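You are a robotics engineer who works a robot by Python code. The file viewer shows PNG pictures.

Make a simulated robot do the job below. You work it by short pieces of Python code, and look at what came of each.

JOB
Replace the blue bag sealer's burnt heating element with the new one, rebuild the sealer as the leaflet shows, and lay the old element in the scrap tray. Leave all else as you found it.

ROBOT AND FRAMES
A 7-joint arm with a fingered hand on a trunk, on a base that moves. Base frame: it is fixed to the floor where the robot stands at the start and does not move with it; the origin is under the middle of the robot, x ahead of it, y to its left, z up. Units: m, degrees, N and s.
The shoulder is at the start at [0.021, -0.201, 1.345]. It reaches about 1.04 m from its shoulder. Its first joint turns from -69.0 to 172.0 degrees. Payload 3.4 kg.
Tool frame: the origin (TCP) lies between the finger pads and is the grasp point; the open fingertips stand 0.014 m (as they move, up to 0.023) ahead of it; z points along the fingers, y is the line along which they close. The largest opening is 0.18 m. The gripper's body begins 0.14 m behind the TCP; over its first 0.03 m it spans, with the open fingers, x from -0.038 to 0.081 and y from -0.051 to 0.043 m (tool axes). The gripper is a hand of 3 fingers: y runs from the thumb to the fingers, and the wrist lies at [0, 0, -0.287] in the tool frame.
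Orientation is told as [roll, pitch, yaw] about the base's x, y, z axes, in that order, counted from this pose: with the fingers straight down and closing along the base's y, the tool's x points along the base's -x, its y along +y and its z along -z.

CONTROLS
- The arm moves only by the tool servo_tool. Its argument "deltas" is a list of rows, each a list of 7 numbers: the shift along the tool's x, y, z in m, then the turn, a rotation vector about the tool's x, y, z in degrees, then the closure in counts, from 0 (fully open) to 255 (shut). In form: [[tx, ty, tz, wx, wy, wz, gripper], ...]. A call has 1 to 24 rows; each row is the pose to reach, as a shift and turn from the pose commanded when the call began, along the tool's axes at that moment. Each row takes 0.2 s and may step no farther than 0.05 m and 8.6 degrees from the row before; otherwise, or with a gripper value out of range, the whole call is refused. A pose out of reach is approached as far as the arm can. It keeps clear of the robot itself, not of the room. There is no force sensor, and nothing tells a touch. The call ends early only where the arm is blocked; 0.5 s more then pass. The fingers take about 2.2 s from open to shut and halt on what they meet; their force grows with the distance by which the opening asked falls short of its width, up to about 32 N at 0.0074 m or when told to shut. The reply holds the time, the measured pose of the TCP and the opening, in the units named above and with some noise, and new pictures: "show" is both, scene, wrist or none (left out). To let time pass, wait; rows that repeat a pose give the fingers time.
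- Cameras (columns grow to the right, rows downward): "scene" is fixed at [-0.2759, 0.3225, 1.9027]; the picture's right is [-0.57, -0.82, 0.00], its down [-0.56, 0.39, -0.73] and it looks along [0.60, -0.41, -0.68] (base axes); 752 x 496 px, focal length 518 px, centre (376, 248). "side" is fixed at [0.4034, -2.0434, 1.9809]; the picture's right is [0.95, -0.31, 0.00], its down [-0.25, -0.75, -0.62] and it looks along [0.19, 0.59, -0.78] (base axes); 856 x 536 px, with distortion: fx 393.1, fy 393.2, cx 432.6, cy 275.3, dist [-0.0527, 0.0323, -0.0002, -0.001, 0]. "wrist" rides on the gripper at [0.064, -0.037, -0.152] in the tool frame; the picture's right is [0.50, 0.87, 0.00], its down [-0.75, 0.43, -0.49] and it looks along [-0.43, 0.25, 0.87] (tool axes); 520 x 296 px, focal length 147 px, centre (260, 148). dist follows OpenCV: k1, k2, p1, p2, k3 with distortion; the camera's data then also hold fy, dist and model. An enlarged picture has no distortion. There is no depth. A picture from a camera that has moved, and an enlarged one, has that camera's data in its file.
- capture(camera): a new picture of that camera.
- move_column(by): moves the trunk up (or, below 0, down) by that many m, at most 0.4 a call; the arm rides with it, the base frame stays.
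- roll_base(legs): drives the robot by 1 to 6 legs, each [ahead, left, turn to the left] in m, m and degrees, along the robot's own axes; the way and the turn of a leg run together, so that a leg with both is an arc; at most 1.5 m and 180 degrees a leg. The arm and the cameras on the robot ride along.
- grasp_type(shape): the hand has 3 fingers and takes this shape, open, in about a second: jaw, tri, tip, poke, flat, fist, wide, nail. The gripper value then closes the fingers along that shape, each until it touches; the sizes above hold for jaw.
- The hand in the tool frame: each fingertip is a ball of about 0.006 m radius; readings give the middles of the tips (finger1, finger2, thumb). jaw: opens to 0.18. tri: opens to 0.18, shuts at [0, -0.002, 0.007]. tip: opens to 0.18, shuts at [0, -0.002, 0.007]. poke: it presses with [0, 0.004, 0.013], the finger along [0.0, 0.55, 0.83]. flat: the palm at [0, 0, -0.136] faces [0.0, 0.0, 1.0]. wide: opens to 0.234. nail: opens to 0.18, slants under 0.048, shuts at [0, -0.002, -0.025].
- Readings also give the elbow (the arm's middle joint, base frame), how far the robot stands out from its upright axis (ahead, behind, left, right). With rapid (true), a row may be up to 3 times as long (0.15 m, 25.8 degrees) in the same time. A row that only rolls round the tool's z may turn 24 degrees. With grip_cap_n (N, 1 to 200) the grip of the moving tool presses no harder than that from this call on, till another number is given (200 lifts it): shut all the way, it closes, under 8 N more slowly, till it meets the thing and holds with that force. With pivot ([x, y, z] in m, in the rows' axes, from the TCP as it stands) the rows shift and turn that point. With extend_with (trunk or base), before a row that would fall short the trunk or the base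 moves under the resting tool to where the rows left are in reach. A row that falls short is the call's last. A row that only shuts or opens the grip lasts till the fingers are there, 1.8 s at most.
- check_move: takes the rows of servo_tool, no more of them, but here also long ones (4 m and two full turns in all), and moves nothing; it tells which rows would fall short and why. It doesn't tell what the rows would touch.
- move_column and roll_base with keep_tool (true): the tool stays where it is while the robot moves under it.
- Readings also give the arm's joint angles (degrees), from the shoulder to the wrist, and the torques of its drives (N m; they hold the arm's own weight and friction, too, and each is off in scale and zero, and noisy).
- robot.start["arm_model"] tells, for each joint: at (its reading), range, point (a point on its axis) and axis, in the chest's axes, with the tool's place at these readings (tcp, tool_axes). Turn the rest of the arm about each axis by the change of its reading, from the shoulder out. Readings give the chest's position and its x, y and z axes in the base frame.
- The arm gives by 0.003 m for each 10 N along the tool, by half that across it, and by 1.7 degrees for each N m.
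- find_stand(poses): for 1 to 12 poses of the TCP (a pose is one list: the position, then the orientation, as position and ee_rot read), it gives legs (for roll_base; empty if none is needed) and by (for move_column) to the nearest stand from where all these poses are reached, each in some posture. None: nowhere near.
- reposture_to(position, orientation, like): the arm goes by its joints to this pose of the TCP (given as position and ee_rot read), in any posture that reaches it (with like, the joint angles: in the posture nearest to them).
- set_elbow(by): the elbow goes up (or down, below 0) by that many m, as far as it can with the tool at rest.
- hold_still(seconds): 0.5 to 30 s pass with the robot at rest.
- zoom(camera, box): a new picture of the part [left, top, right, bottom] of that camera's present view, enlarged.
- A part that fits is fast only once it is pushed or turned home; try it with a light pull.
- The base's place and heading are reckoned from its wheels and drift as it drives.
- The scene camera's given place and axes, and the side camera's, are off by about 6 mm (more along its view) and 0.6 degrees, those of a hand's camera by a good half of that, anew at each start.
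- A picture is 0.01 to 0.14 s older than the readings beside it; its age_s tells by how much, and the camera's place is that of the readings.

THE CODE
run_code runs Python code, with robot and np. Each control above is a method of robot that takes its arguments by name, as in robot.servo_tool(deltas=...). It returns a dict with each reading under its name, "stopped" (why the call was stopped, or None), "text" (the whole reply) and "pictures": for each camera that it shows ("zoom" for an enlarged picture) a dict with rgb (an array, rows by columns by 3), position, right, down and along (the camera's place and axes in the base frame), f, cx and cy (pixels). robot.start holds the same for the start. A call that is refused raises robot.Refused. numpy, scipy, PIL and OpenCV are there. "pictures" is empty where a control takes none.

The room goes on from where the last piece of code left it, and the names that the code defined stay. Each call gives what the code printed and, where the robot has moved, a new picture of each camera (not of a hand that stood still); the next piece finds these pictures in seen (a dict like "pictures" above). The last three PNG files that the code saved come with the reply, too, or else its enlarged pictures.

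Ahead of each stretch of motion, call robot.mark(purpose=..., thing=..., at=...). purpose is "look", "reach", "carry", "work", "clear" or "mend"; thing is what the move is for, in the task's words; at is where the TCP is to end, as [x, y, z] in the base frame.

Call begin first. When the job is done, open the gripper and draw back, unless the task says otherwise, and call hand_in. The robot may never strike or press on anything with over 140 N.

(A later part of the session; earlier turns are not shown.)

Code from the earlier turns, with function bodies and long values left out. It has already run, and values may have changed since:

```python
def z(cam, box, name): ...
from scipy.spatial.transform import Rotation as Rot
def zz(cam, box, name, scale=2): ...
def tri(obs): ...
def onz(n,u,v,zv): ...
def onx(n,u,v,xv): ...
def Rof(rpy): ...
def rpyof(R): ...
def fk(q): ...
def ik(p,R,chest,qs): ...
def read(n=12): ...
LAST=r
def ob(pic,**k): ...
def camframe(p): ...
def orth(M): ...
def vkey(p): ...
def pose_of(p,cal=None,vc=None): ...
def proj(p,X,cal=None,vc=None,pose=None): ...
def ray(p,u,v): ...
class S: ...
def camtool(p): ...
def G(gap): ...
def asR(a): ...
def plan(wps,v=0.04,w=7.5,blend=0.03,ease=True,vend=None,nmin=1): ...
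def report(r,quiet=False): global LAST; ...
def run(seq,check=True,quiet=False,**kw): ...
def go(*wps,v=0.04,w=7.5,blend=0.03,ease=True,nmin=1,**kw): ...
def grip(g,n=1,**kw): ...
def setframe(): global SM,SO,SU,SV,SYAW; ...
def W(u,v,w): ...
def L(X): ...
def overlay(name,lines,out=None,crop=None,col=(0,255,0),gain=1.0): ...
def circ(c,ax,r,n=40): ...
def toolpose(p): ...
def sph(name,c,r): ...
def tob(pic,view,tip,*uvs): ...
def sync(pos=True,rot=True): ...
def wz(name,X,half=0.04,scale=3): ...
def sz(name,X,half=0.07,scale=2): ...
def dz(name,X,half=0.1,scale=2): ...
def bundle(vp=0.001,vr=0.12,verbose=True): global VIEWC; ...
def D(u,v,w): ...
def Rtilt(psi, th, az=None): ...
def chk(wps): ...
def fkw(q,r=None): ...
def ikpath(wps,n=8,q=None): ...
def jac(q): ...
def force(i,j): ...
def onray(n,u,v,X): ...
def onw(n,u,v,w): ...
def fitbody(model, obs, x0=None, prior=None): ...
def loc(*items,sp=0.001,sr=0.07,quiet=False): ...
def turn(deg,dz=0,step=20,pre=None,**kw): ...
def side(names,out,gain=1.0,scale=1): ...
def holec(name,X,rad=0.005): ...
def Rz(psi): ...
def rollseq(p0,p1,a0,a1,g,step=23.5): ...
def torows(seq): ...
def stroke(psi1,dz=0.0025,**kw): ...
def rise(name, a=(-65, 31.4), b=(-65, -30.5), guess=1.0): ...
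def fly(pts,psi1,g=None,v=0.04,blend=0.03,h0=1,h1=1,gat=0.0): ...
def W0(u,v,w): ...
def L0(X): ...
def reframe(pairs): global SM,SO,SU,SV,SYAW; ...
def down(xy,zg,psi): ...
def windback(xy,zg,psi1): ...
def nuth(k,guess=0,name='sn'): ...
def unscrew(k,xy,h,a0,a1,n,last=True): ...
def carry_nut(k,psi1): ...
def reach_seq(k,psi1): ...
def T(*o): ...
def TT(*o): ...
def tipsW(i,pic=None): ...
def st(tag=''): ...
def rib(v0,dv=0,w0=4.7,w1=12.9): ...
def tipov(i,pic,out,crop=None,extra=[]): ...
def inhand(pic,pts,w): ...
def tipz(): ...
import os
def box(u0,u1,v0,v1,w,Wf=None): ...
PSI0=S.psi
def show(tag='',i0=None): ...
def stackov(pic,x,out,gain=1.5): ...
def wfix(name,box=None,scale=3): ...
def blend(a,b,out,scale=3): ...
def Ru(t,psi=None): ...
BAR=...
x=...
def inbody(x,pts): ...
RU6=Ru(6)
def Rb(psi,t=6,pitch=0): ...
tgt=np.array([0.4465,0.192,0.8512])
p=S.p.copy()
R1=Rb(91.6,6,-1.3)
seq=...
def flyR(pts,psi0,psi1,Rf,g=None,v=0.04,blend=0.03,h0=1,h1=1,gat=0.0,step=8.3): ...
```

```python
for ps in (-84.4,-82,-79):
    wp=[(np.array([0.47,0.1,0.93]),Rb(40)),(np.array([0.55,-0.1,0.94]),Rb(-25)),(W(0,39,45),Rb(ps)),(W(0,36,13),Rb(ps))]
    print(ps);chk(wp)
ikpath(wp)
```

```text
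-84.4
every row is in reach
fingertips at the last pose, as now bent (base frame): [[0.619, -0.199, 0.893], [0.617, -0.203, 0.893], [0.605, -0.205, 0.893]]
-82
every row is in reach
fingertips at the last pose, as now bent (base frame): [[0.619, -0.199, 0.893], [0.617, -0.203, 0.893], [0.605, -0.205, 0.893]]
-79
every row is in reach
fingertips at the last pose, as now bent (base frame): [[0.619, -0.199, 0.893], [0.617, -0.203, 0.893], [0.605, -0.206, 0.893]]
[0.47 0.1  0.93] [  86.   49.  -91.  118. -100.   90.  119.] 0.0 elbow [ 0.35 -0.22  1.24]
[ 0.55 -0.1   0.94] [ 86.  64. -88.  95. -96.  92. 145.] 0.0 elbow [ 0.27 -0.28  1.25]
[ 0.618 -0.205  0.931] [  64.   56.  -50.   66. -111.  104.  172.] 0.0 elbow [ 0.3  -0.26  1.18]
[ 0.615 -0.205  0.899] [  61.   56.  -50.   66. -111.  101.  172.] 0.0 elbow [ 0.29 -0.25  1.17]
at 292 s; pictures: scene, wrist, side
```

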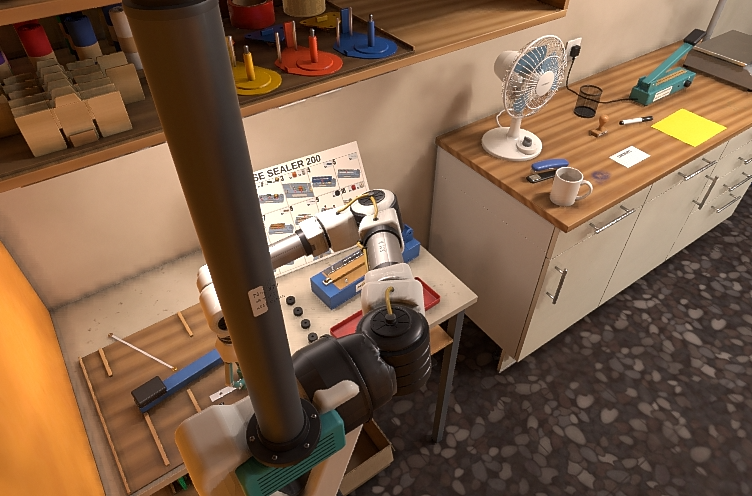

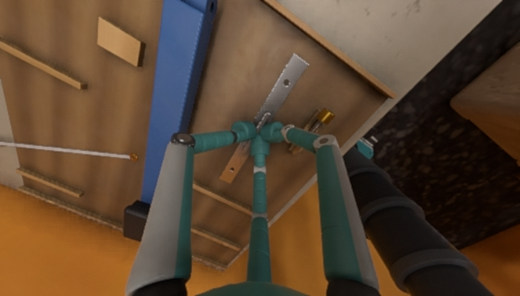

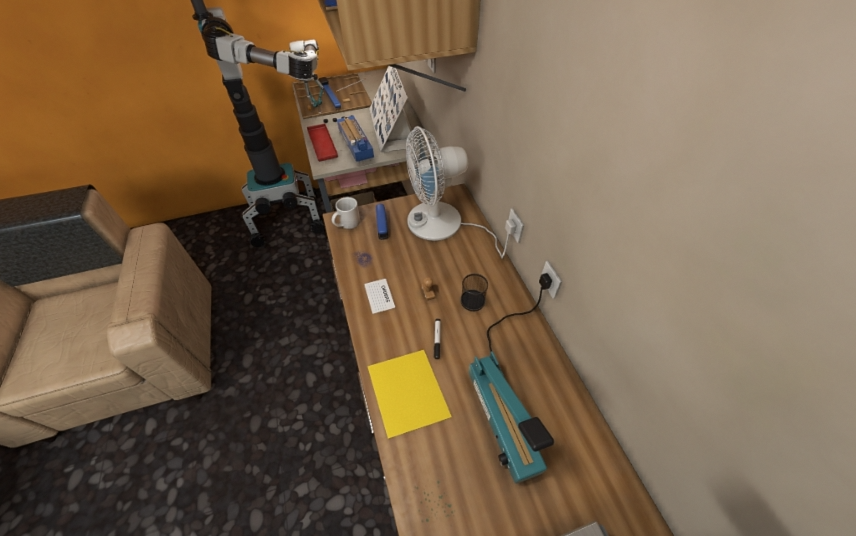

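```python
g=G(0.020);p=S.p.copy();R0=S.R.copy()
robot.mark(purpose='clear',thing='front clamp bar',at=[float(x) for x in p+[0,0,0.015]])
run([(p,R0,g),(p+[0,0,0.003],R0,g),(p+[0,0,0.016],R0,g)],quiet=True,check=False)
wz('wfb',p,0.2,3);dz('dfb',p,0.1,2)
PB=-82.4
robot.mark(purpose='reach',thing='back clamp bar',at=[float(x) for x in W(0,36,13)])
seq=flyR([S.p+[0,0,0.05],np.array([0.50,0.06,0.94]),W(0,39.0,55),W(0,39.0,30)],91.6,PB,lambda ps,s:Rb(ps,6,-1.3*(1-s)),v=[0.03,0.04,0.04,0.015],h0=0,h1=2)
print(len(seq));run(seq);S.psi=PB
wz('w1',W(0,31,5),0.06,3);sz('s1',W(0,31,5),0.06,2)
```

```text
23
Traceback (most recent call last):
  File "code138", line 8, in <module>
    print(len(seq));run(seq);S.psi=PB
                    ~~~^^^^^
  File "code17", line 68, in run
    r=robot.servo_tool(deltas=rows,**kw)
Refused: row 1 steps farther than a row can; nothing moved
at 294 s; pictures: scene, wrist, side, wfb.png, dfb.png
```

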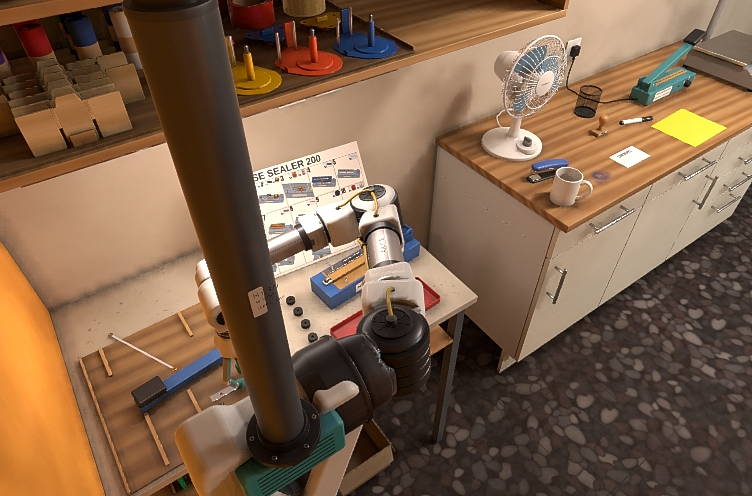

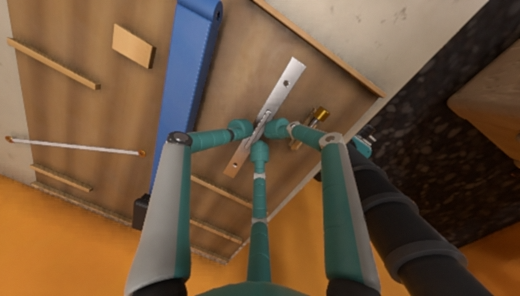

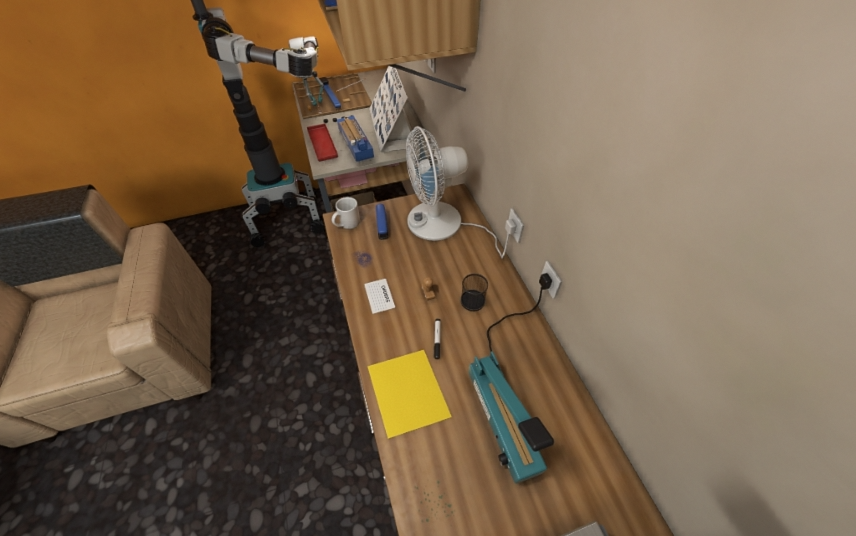

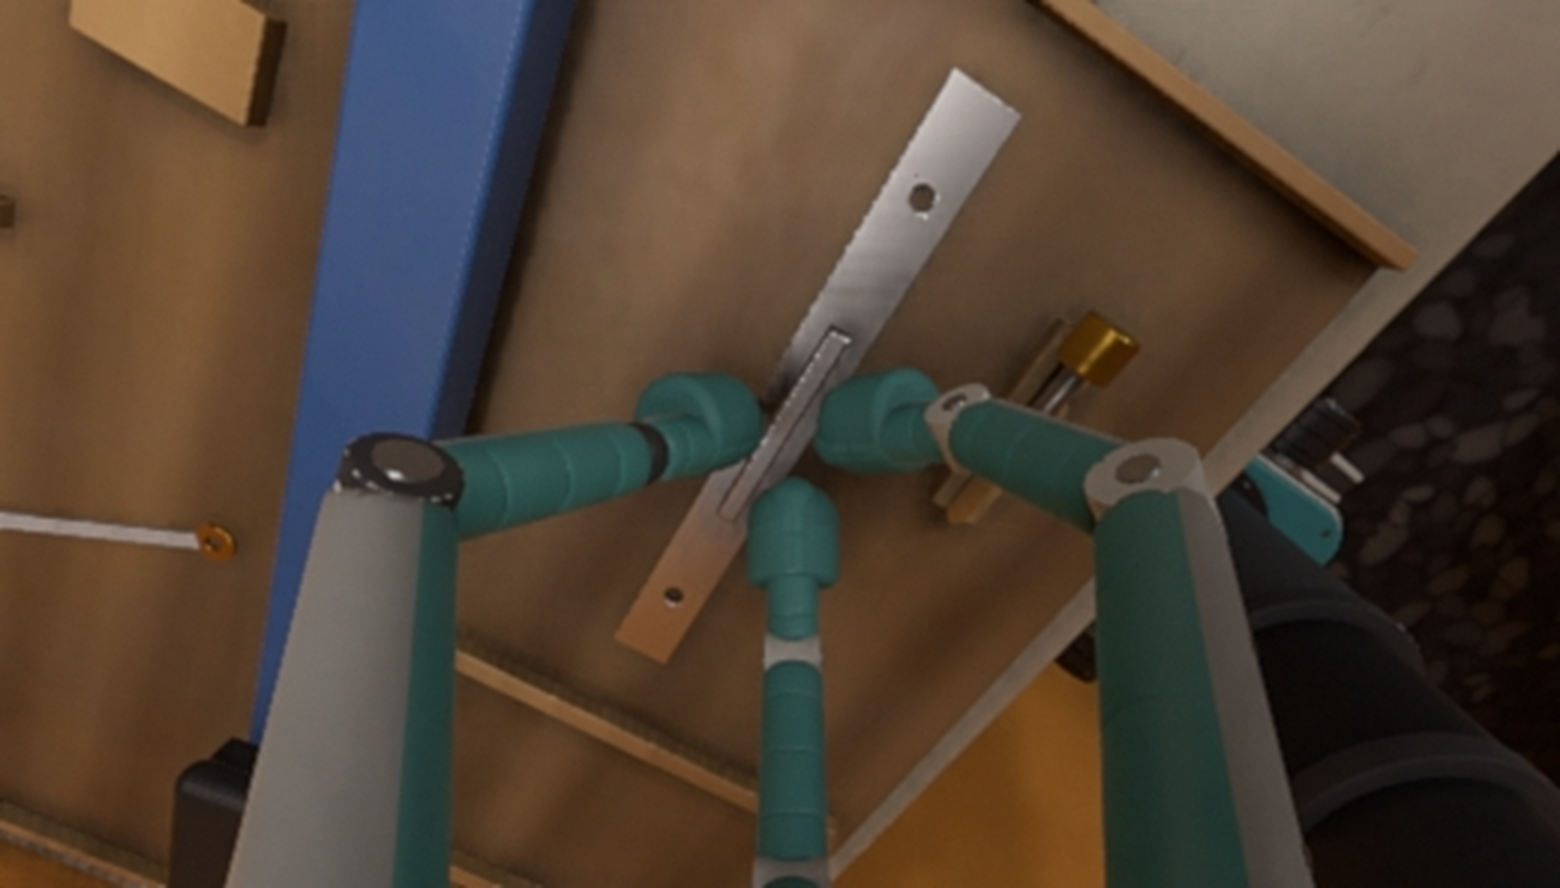

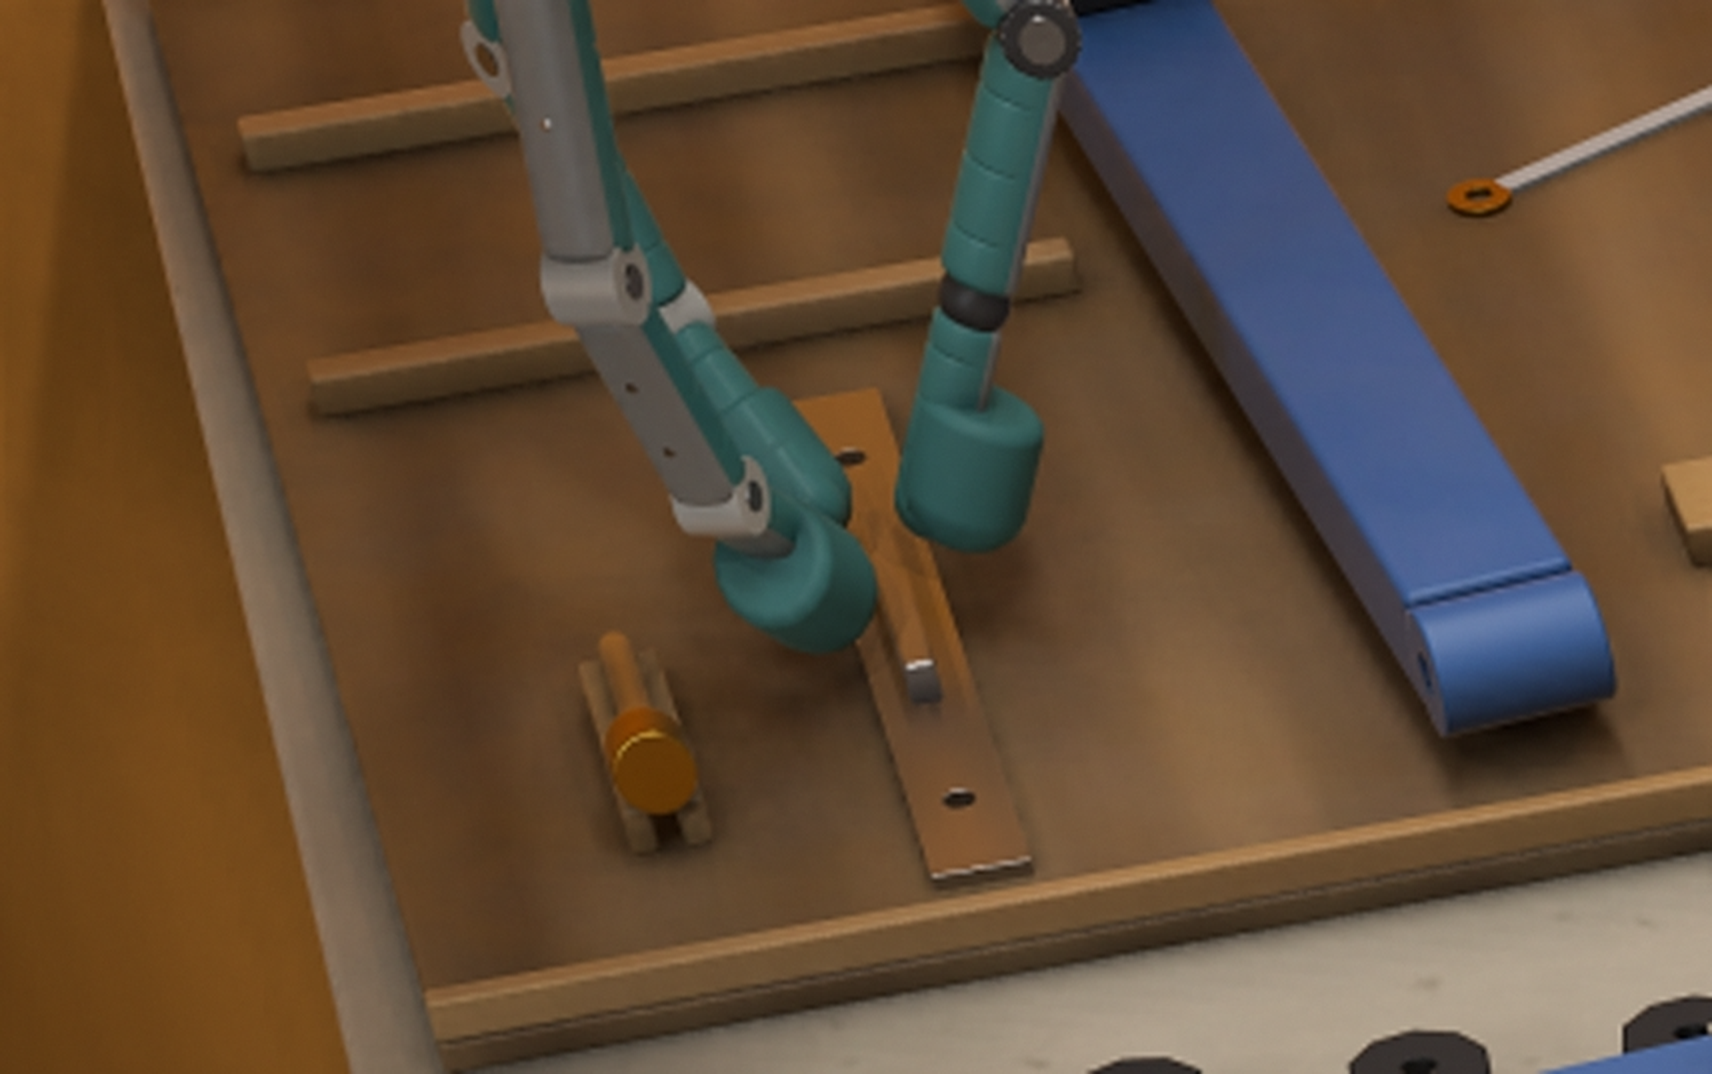

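```python
rows=np.array(torows(seq));print(rows[:4].round(4));d=np.diff(np.vstack([np.zeros(7),rows]),axis=0);print(np.linalg.norm(d[:,:3],axis=1).round(3),np.linalg.norm(d[:,3:6],axis=1).round(2))
```

```text
[[  0.0001  -0.0004  -0.0035   5.077   -2.8346 -83.3603 227.    ]
 [  0.0003  -0.0015  -0.014    4.462   -1.8992 -75.1458 227.    ]
 [  0.0012  -0.0035  -0.0314   3.8564  -0.9793 -66.929  227.    ]
 [  0.0127  -0.0095  -0.0488   3.2594  -0.0742 -58.7101 227.    ]]
[0.004 0.011 0.018 0.022 0.027 0.027 0.027 0.027 0.027 0.027 0.027 0.027 0.027 0.027 0.027 0.027 0.027 0.027 0.027 0.015 0.009 0.005 0.002] [83.56  8.29  8.29  8.29  8.29  8.29  8.29  8.29  8.29  8.29  8.29  8.29  8.29  8.29  8.29  8.29  8.29  8.29  8.29  8.29  8.29  0.    0.  ]
at 294 s; pictures: none, as the robot has not moved
```

```python
import types,builtins
used={}
def names(c):
    s=set(c.co_names)
    for k in c.co_consts:
        if isinstance(k,types.CodeType): s|=names(k)
    return s
for k_,f_ in list(globals().items()):
    if isinstance(f_,types.FunctionType) and f_.__globals__ is globals():
        for n_ in names(f_.__code__):
            if n_ in globals() and not isinstance(globals()[n_],(types.FunctionType,types.ModuleType,type)): used.setdefault(n_,[]).append(k_)
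print({k:v[:4] for k,v in used.items()})
```

```text
{'robot': ['z', 'zz', 'read', 'report'], 'PICS': ['zz', 'ray', 'tri', 'onz'], 'SID': ['dz'], 'R0': ['Rof', 'rpyof'], 'PT': ['fk'], 'AX': ['fk'], 'AM': ['fk'], 'q0': ['fk'], 'RNG': ['ik'], 'x': ['ik', 'bundle', 'fitbody', 'loc'], 'OBS': ['ob', 'bundle'], 'CAL': ['pose_of', 'bundle'], 'VIEWC': ['pose_of', 'bundle', 'toolpose', 'loc'], 'RC': ['bundle', 'camtool', 'toolpose'], 'CAMT': ['bundle', 'camtool', 'toolpose'], 'PTS': ['bundle', 'setframe', 'loc', 'reframe'], 'TOB': ['bundle', 'tob'], 'p': ['plan', 'torows', 'report', 'run'], 'g': ['plan', 'run', 'chk', 'turn'], 'R': ['plan', 'torows', 'report', 'run'], 'LAST': ['report', 'fkw', 'ikpath', 'unscrew'], 'SU': ['setframe', 'reframe', 'Ru'], 'SYAW': ['setframe', 'Rtilt', 'reframe'], 'SM': ['setframe', 'W', 'L', 'D'], 'SO': ['setframe', 'W', 'L', 'onw'], 'SV': ['setframe', 'reframe', 'Rb'], 'SCN': ['sz'], 'tR': ['loc', 'TT'], 'tp': ['loc', 'TT'], 'psi': ['windback', 'stroke', 'fly', 'unscrew'], 'SM0': ['W0', 'L0'], 'SO0': ['W0', 'L0'], 'LM': ['reframe'], 'NUT': ['nuth', 'reach_seq'], 'NAME': ['unscrew', 'carry_nut'], 'TOT': ['unscrew'], 'ZG': ['unscrew', 'reach_seq'], 'ZN': ['carry_nut'], 'SPOT': ['carry_nut'], 'I0': ['show'], 'PSI0': ['Ru', 'Rb']}
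at 294 s; pictures: none, as the robot has not moved
```

```python
R0=np.diag([-1.,1,-1])
print(rpyof(S.R).round(2),np.abs(Ru(6)-RU6).max())
seq=flyR([S.p+[0,0,0.05],np.array([0.50,0.06,0.94]),W(0,39.0,55),W(0,39.0,30)],91.6,PB,lambda ps,s:Rb(ps,6,-1.3*(1-s)),v=[0.03,0.04,0.04,0.015],h0=0,h1=2)
print(len(seq));run(seq);S.psi=PB;print(LAST['elbow'])
wz('w1',W(0,31,5),0.06,3);sz('s1',W(0,31,5),0.06,2)
print(tipov(-1,'s1','s1o'));tipov(-1,'w1','w1t');os.remove('s1.png');os.remove('w1.png')
overlay('w1',[box(-90,90,22,40,4.7),box(-30,30,28,34,12.9),box(-95,95,-10.2,10.2,13.3),box(-95,95,-41,41,1.6)],'w1o',gain=1.5)
```

```text
[-6.   1.3 91.6] 0.0
23
t 300.6 stop None | cmd [ 0.6176 -0.2051  0.9158] [ -6.    0.  -82.4] | read-cmd [ 1.3  2.3 -0.1] cam-cmd [ 0.7 -0.4  0.2] [-0.23  0.31  0.1 ]
  gap 0.0194 tips [[14.5, 8.1, 7.8], [-13.7, 8.1, 6.3], [-0.1, -16.3, 6.7]] q [55.2, 50.9, -33.4, 67.8, -122.6, 110.5, 173.6] tq [19.66, 9.26, 7.38, 5.16, 1.0, 0.25, -0.02]
[0.3003, -0.2407, 1.1337]
[[-14.3, 46.3, 21.5], [13.9, 47.5, 23.1], [1.2, 22.8, 25.3]]
at 301 s; pictures: scene, wrist, side, s1o.png, w1t.png, w1o.png
```

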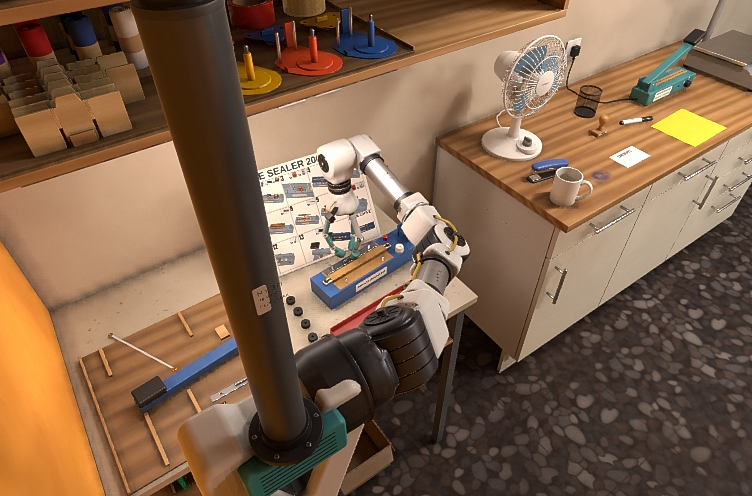

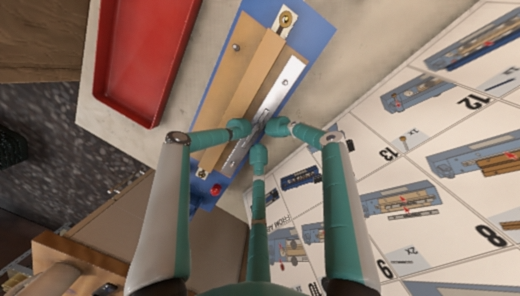

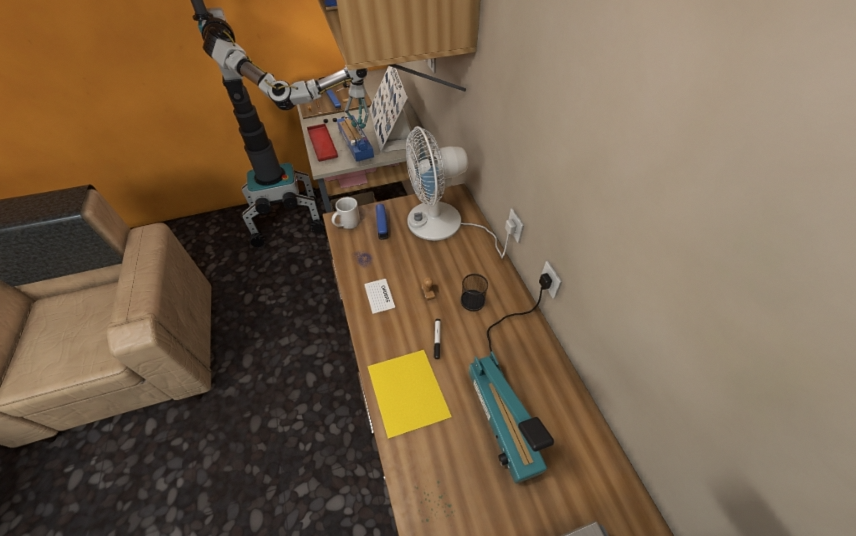

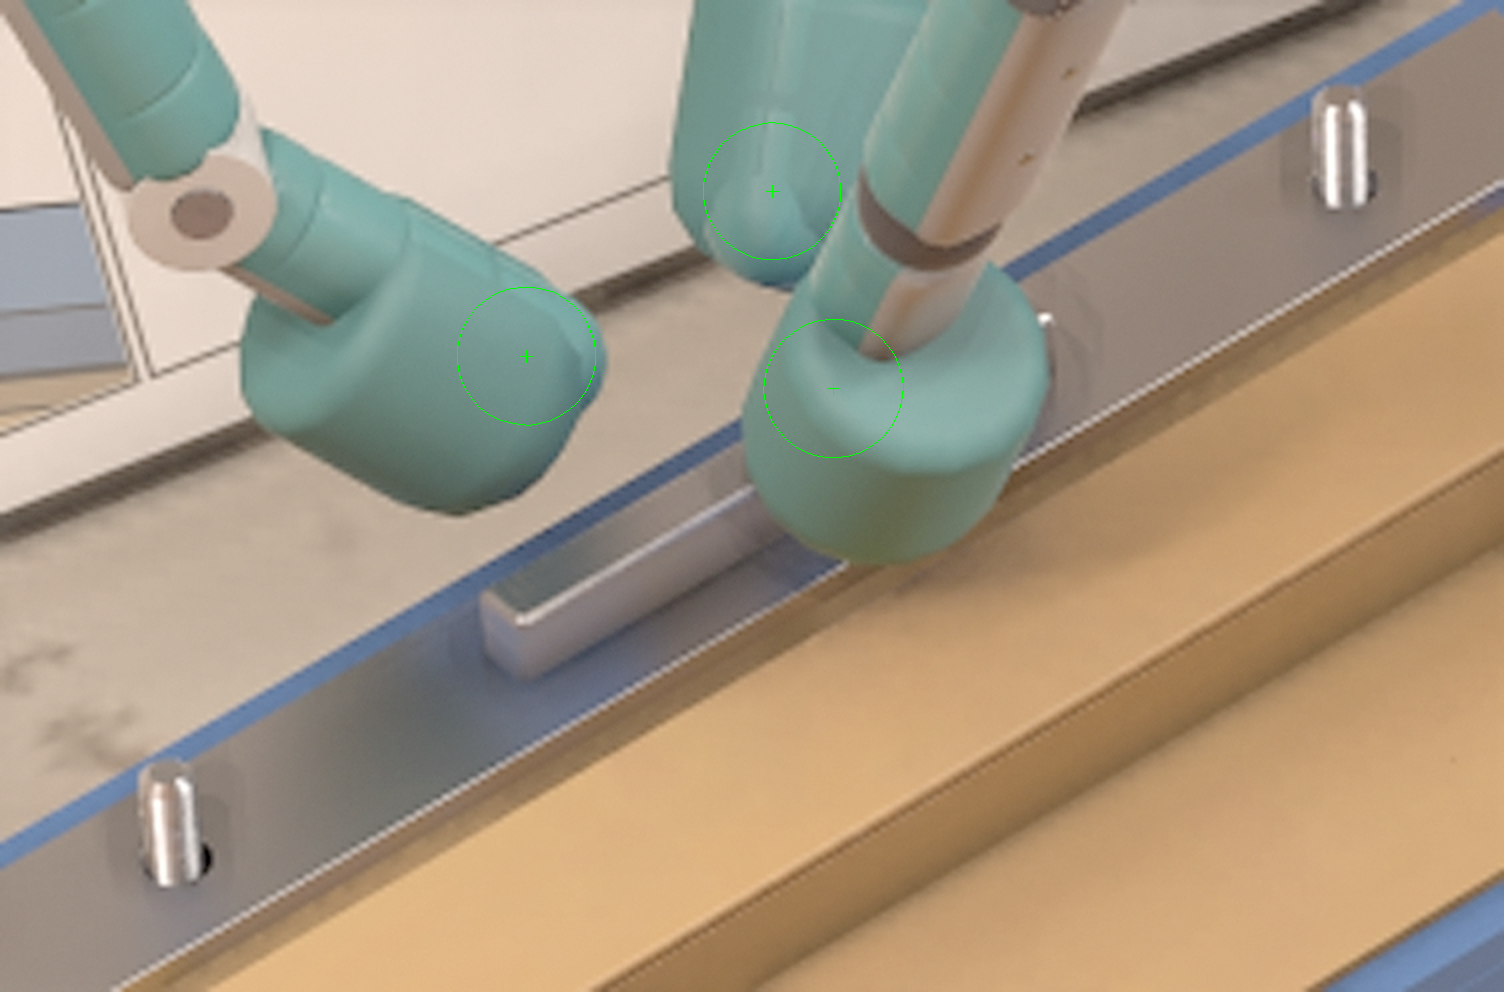

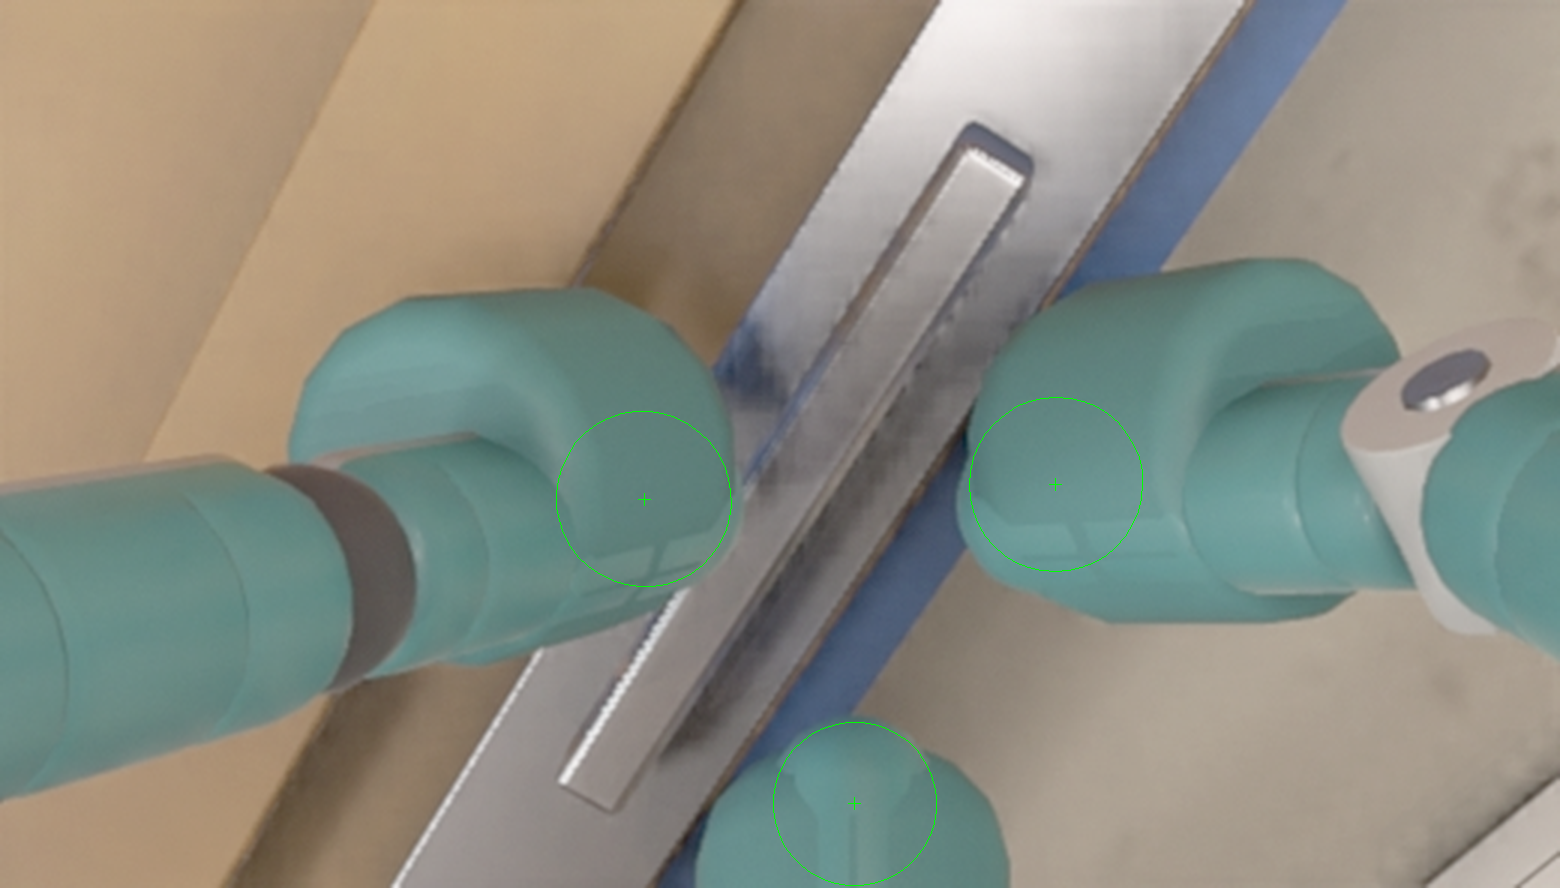

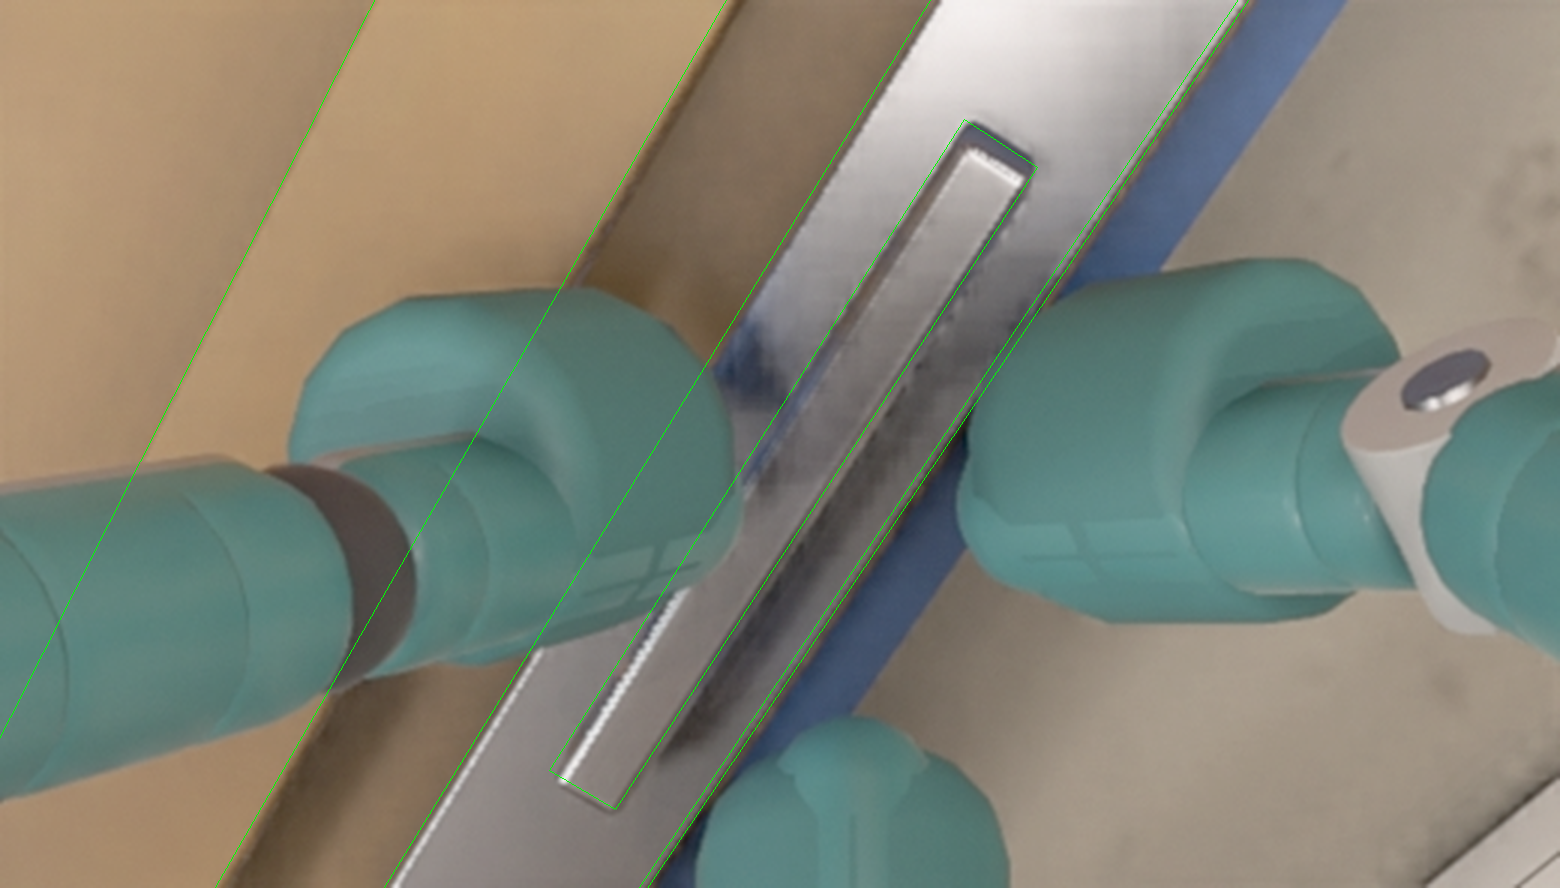

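```python
RB=Rb(PB)
run([(W(0,v,w),RB,S.g) for v,w in ((39.0,24),(39.0,19.5),(38.8,17.6))],quiet=True);I0=len(S.log)-1;show()
run([(W(0,v,w),RB,S.g) for v,w in ((37.3,17.3),(35.9,17.0),(35.7,15),(35.5,13.6))],quiet=True,check=False);show()
sz('s1',W(0,31,5),0.06,2);wz('w1',W(0,31,5),0.05,3);os.remove('w1.png');os.remove('s1.png')
print(tipov(-1,'s1','s1o'));tipov(-1,'w1','w1t')
```

```text
t 301.6 cmd [ 0.  38.8 17.6] read [-1.4 39.1 16.6] cam [-0.4 39.8 15.5] [[14.5, 8.1, 7.8], [-13.7, 8.1, 6.3], [-0.1, -16.3, 6.7]] [0. 0. 0.] 0.0194
 t 302.8 cmd [ 0.  35.5 13.6] read [-1.9 38.  15.7] cam [-0.  37.6 17.1] [[12.2, 8.5, 6.9], [-14.2, 8.9, 8.7], [-0.1, -16.3, 6.7]] [-0.1 -2.2 -4.2] 0.0205
[[-12.5, 44.9, 9.3], [13.9, 46.0, 7.5], [0.7, 20.7, 12.1]]
at 303 s; pictures: scene, wrist, side, s1o.png, w1t.png
```

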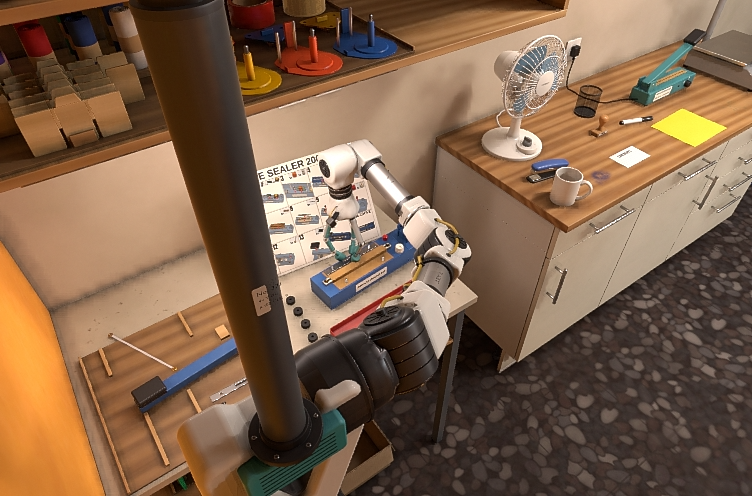

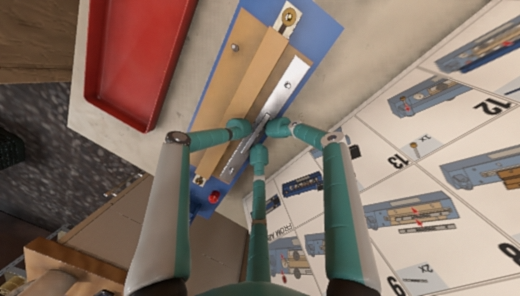

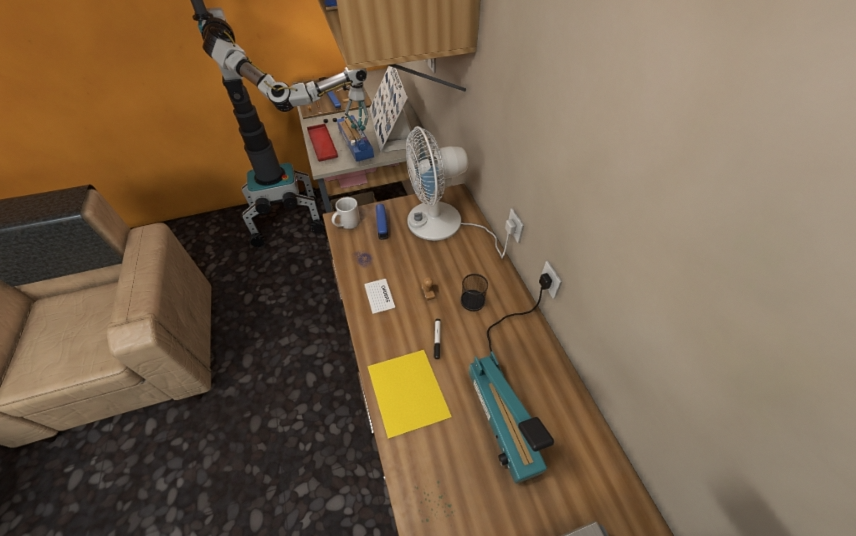

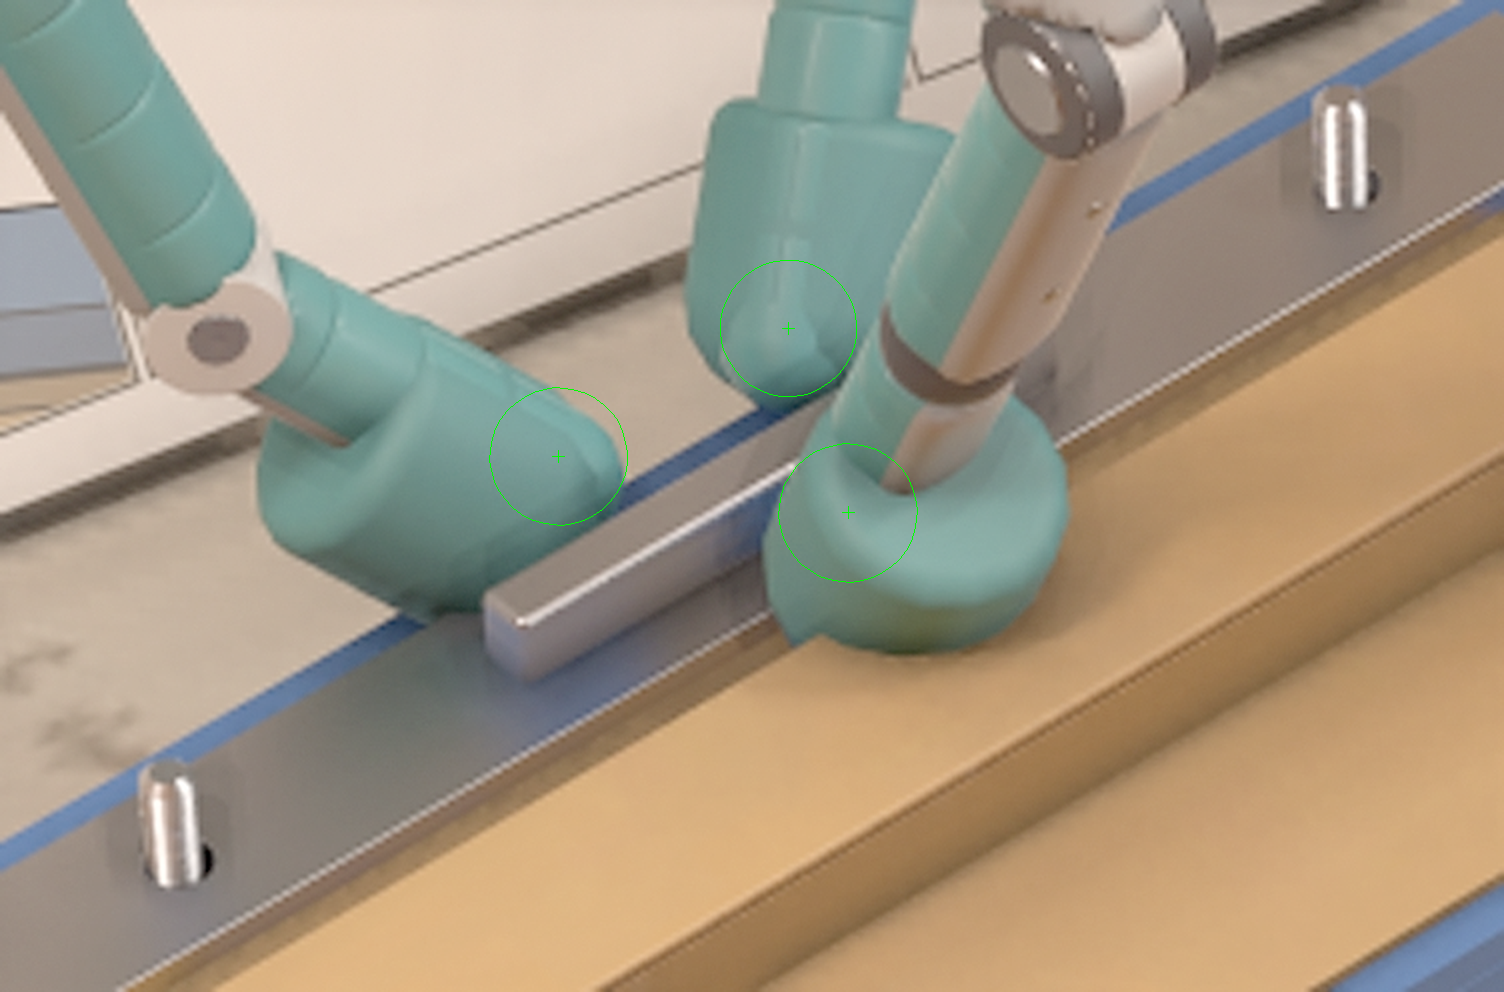

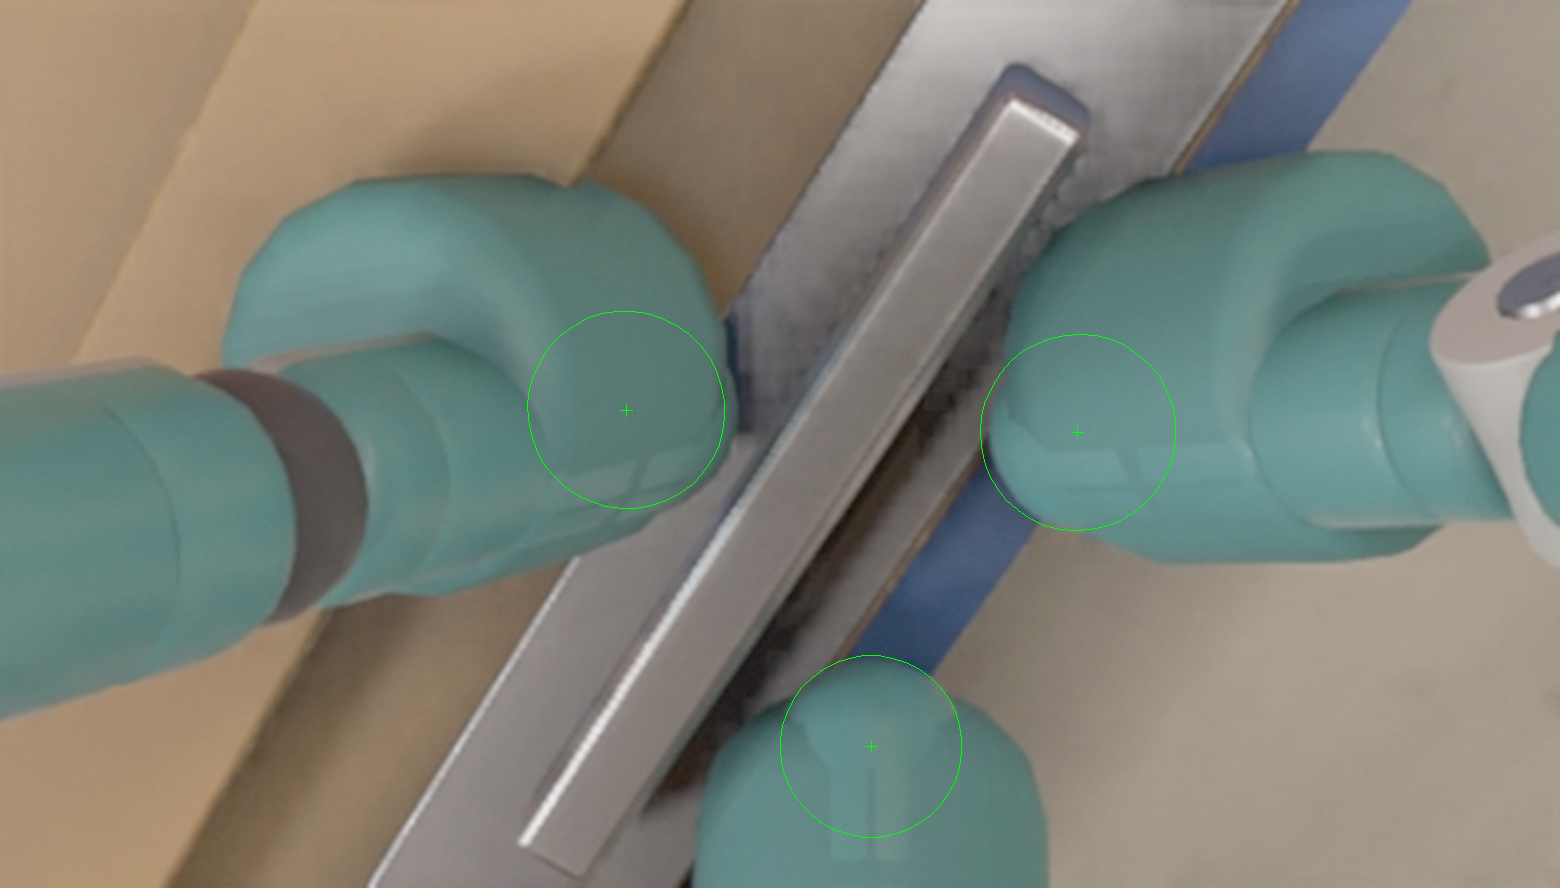

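```python
run([(W(0,35.6,13.4),RB,255)]*2,quiet=True,check=False,grip_cap_n=5);show()
run([(W(0,36.0,13.3),RB,255)]+[(W(0,36.3,13.3),RB,255)]*4,quiet=True,check=False,grip_cap_n=9);show()
sz('s1',W(0,31,5),0.06,2);wz('w1',W(0,31,5),0.05,3);os.remove('w1.png');os.remove('s1.png');dz('d1',W(0,31,10),0.06,2)
print(tipov(-1,'s1','s1o'));tipov(-1,'w1','w1t')
```

```text
t 303.8 cmd [-0.  35.6 13.4] read [-4.4 37.5 17.2] cam [-2.8 36.6 18.3] [[11.3, 8.2, 7.3], [-12.9, 6.4, 7.5], [0.3, -14.7, 8.4]] [ 3.1 -3.2 -7.1] 0.0152
 t 305.2 cmd [ 0.  36.3 13.3] read [-3.2 37.2 16.9] cam [-2.  36.6 15.7] [[2.8, 8.3, 6.2], [-6.4, 8.3, 4.8], [0.2, -12.5, 7.2]] [ 3.2 -2.2 -4.5] 0.0128
[[-5.1, 44.1, 8.6], [4.1, 44.6, 10.0], [-1.7, 23.4, 9.9]]
at 305 s; pictures: scene, wrist, side, d1.png, s1o.png, w1t.png
```

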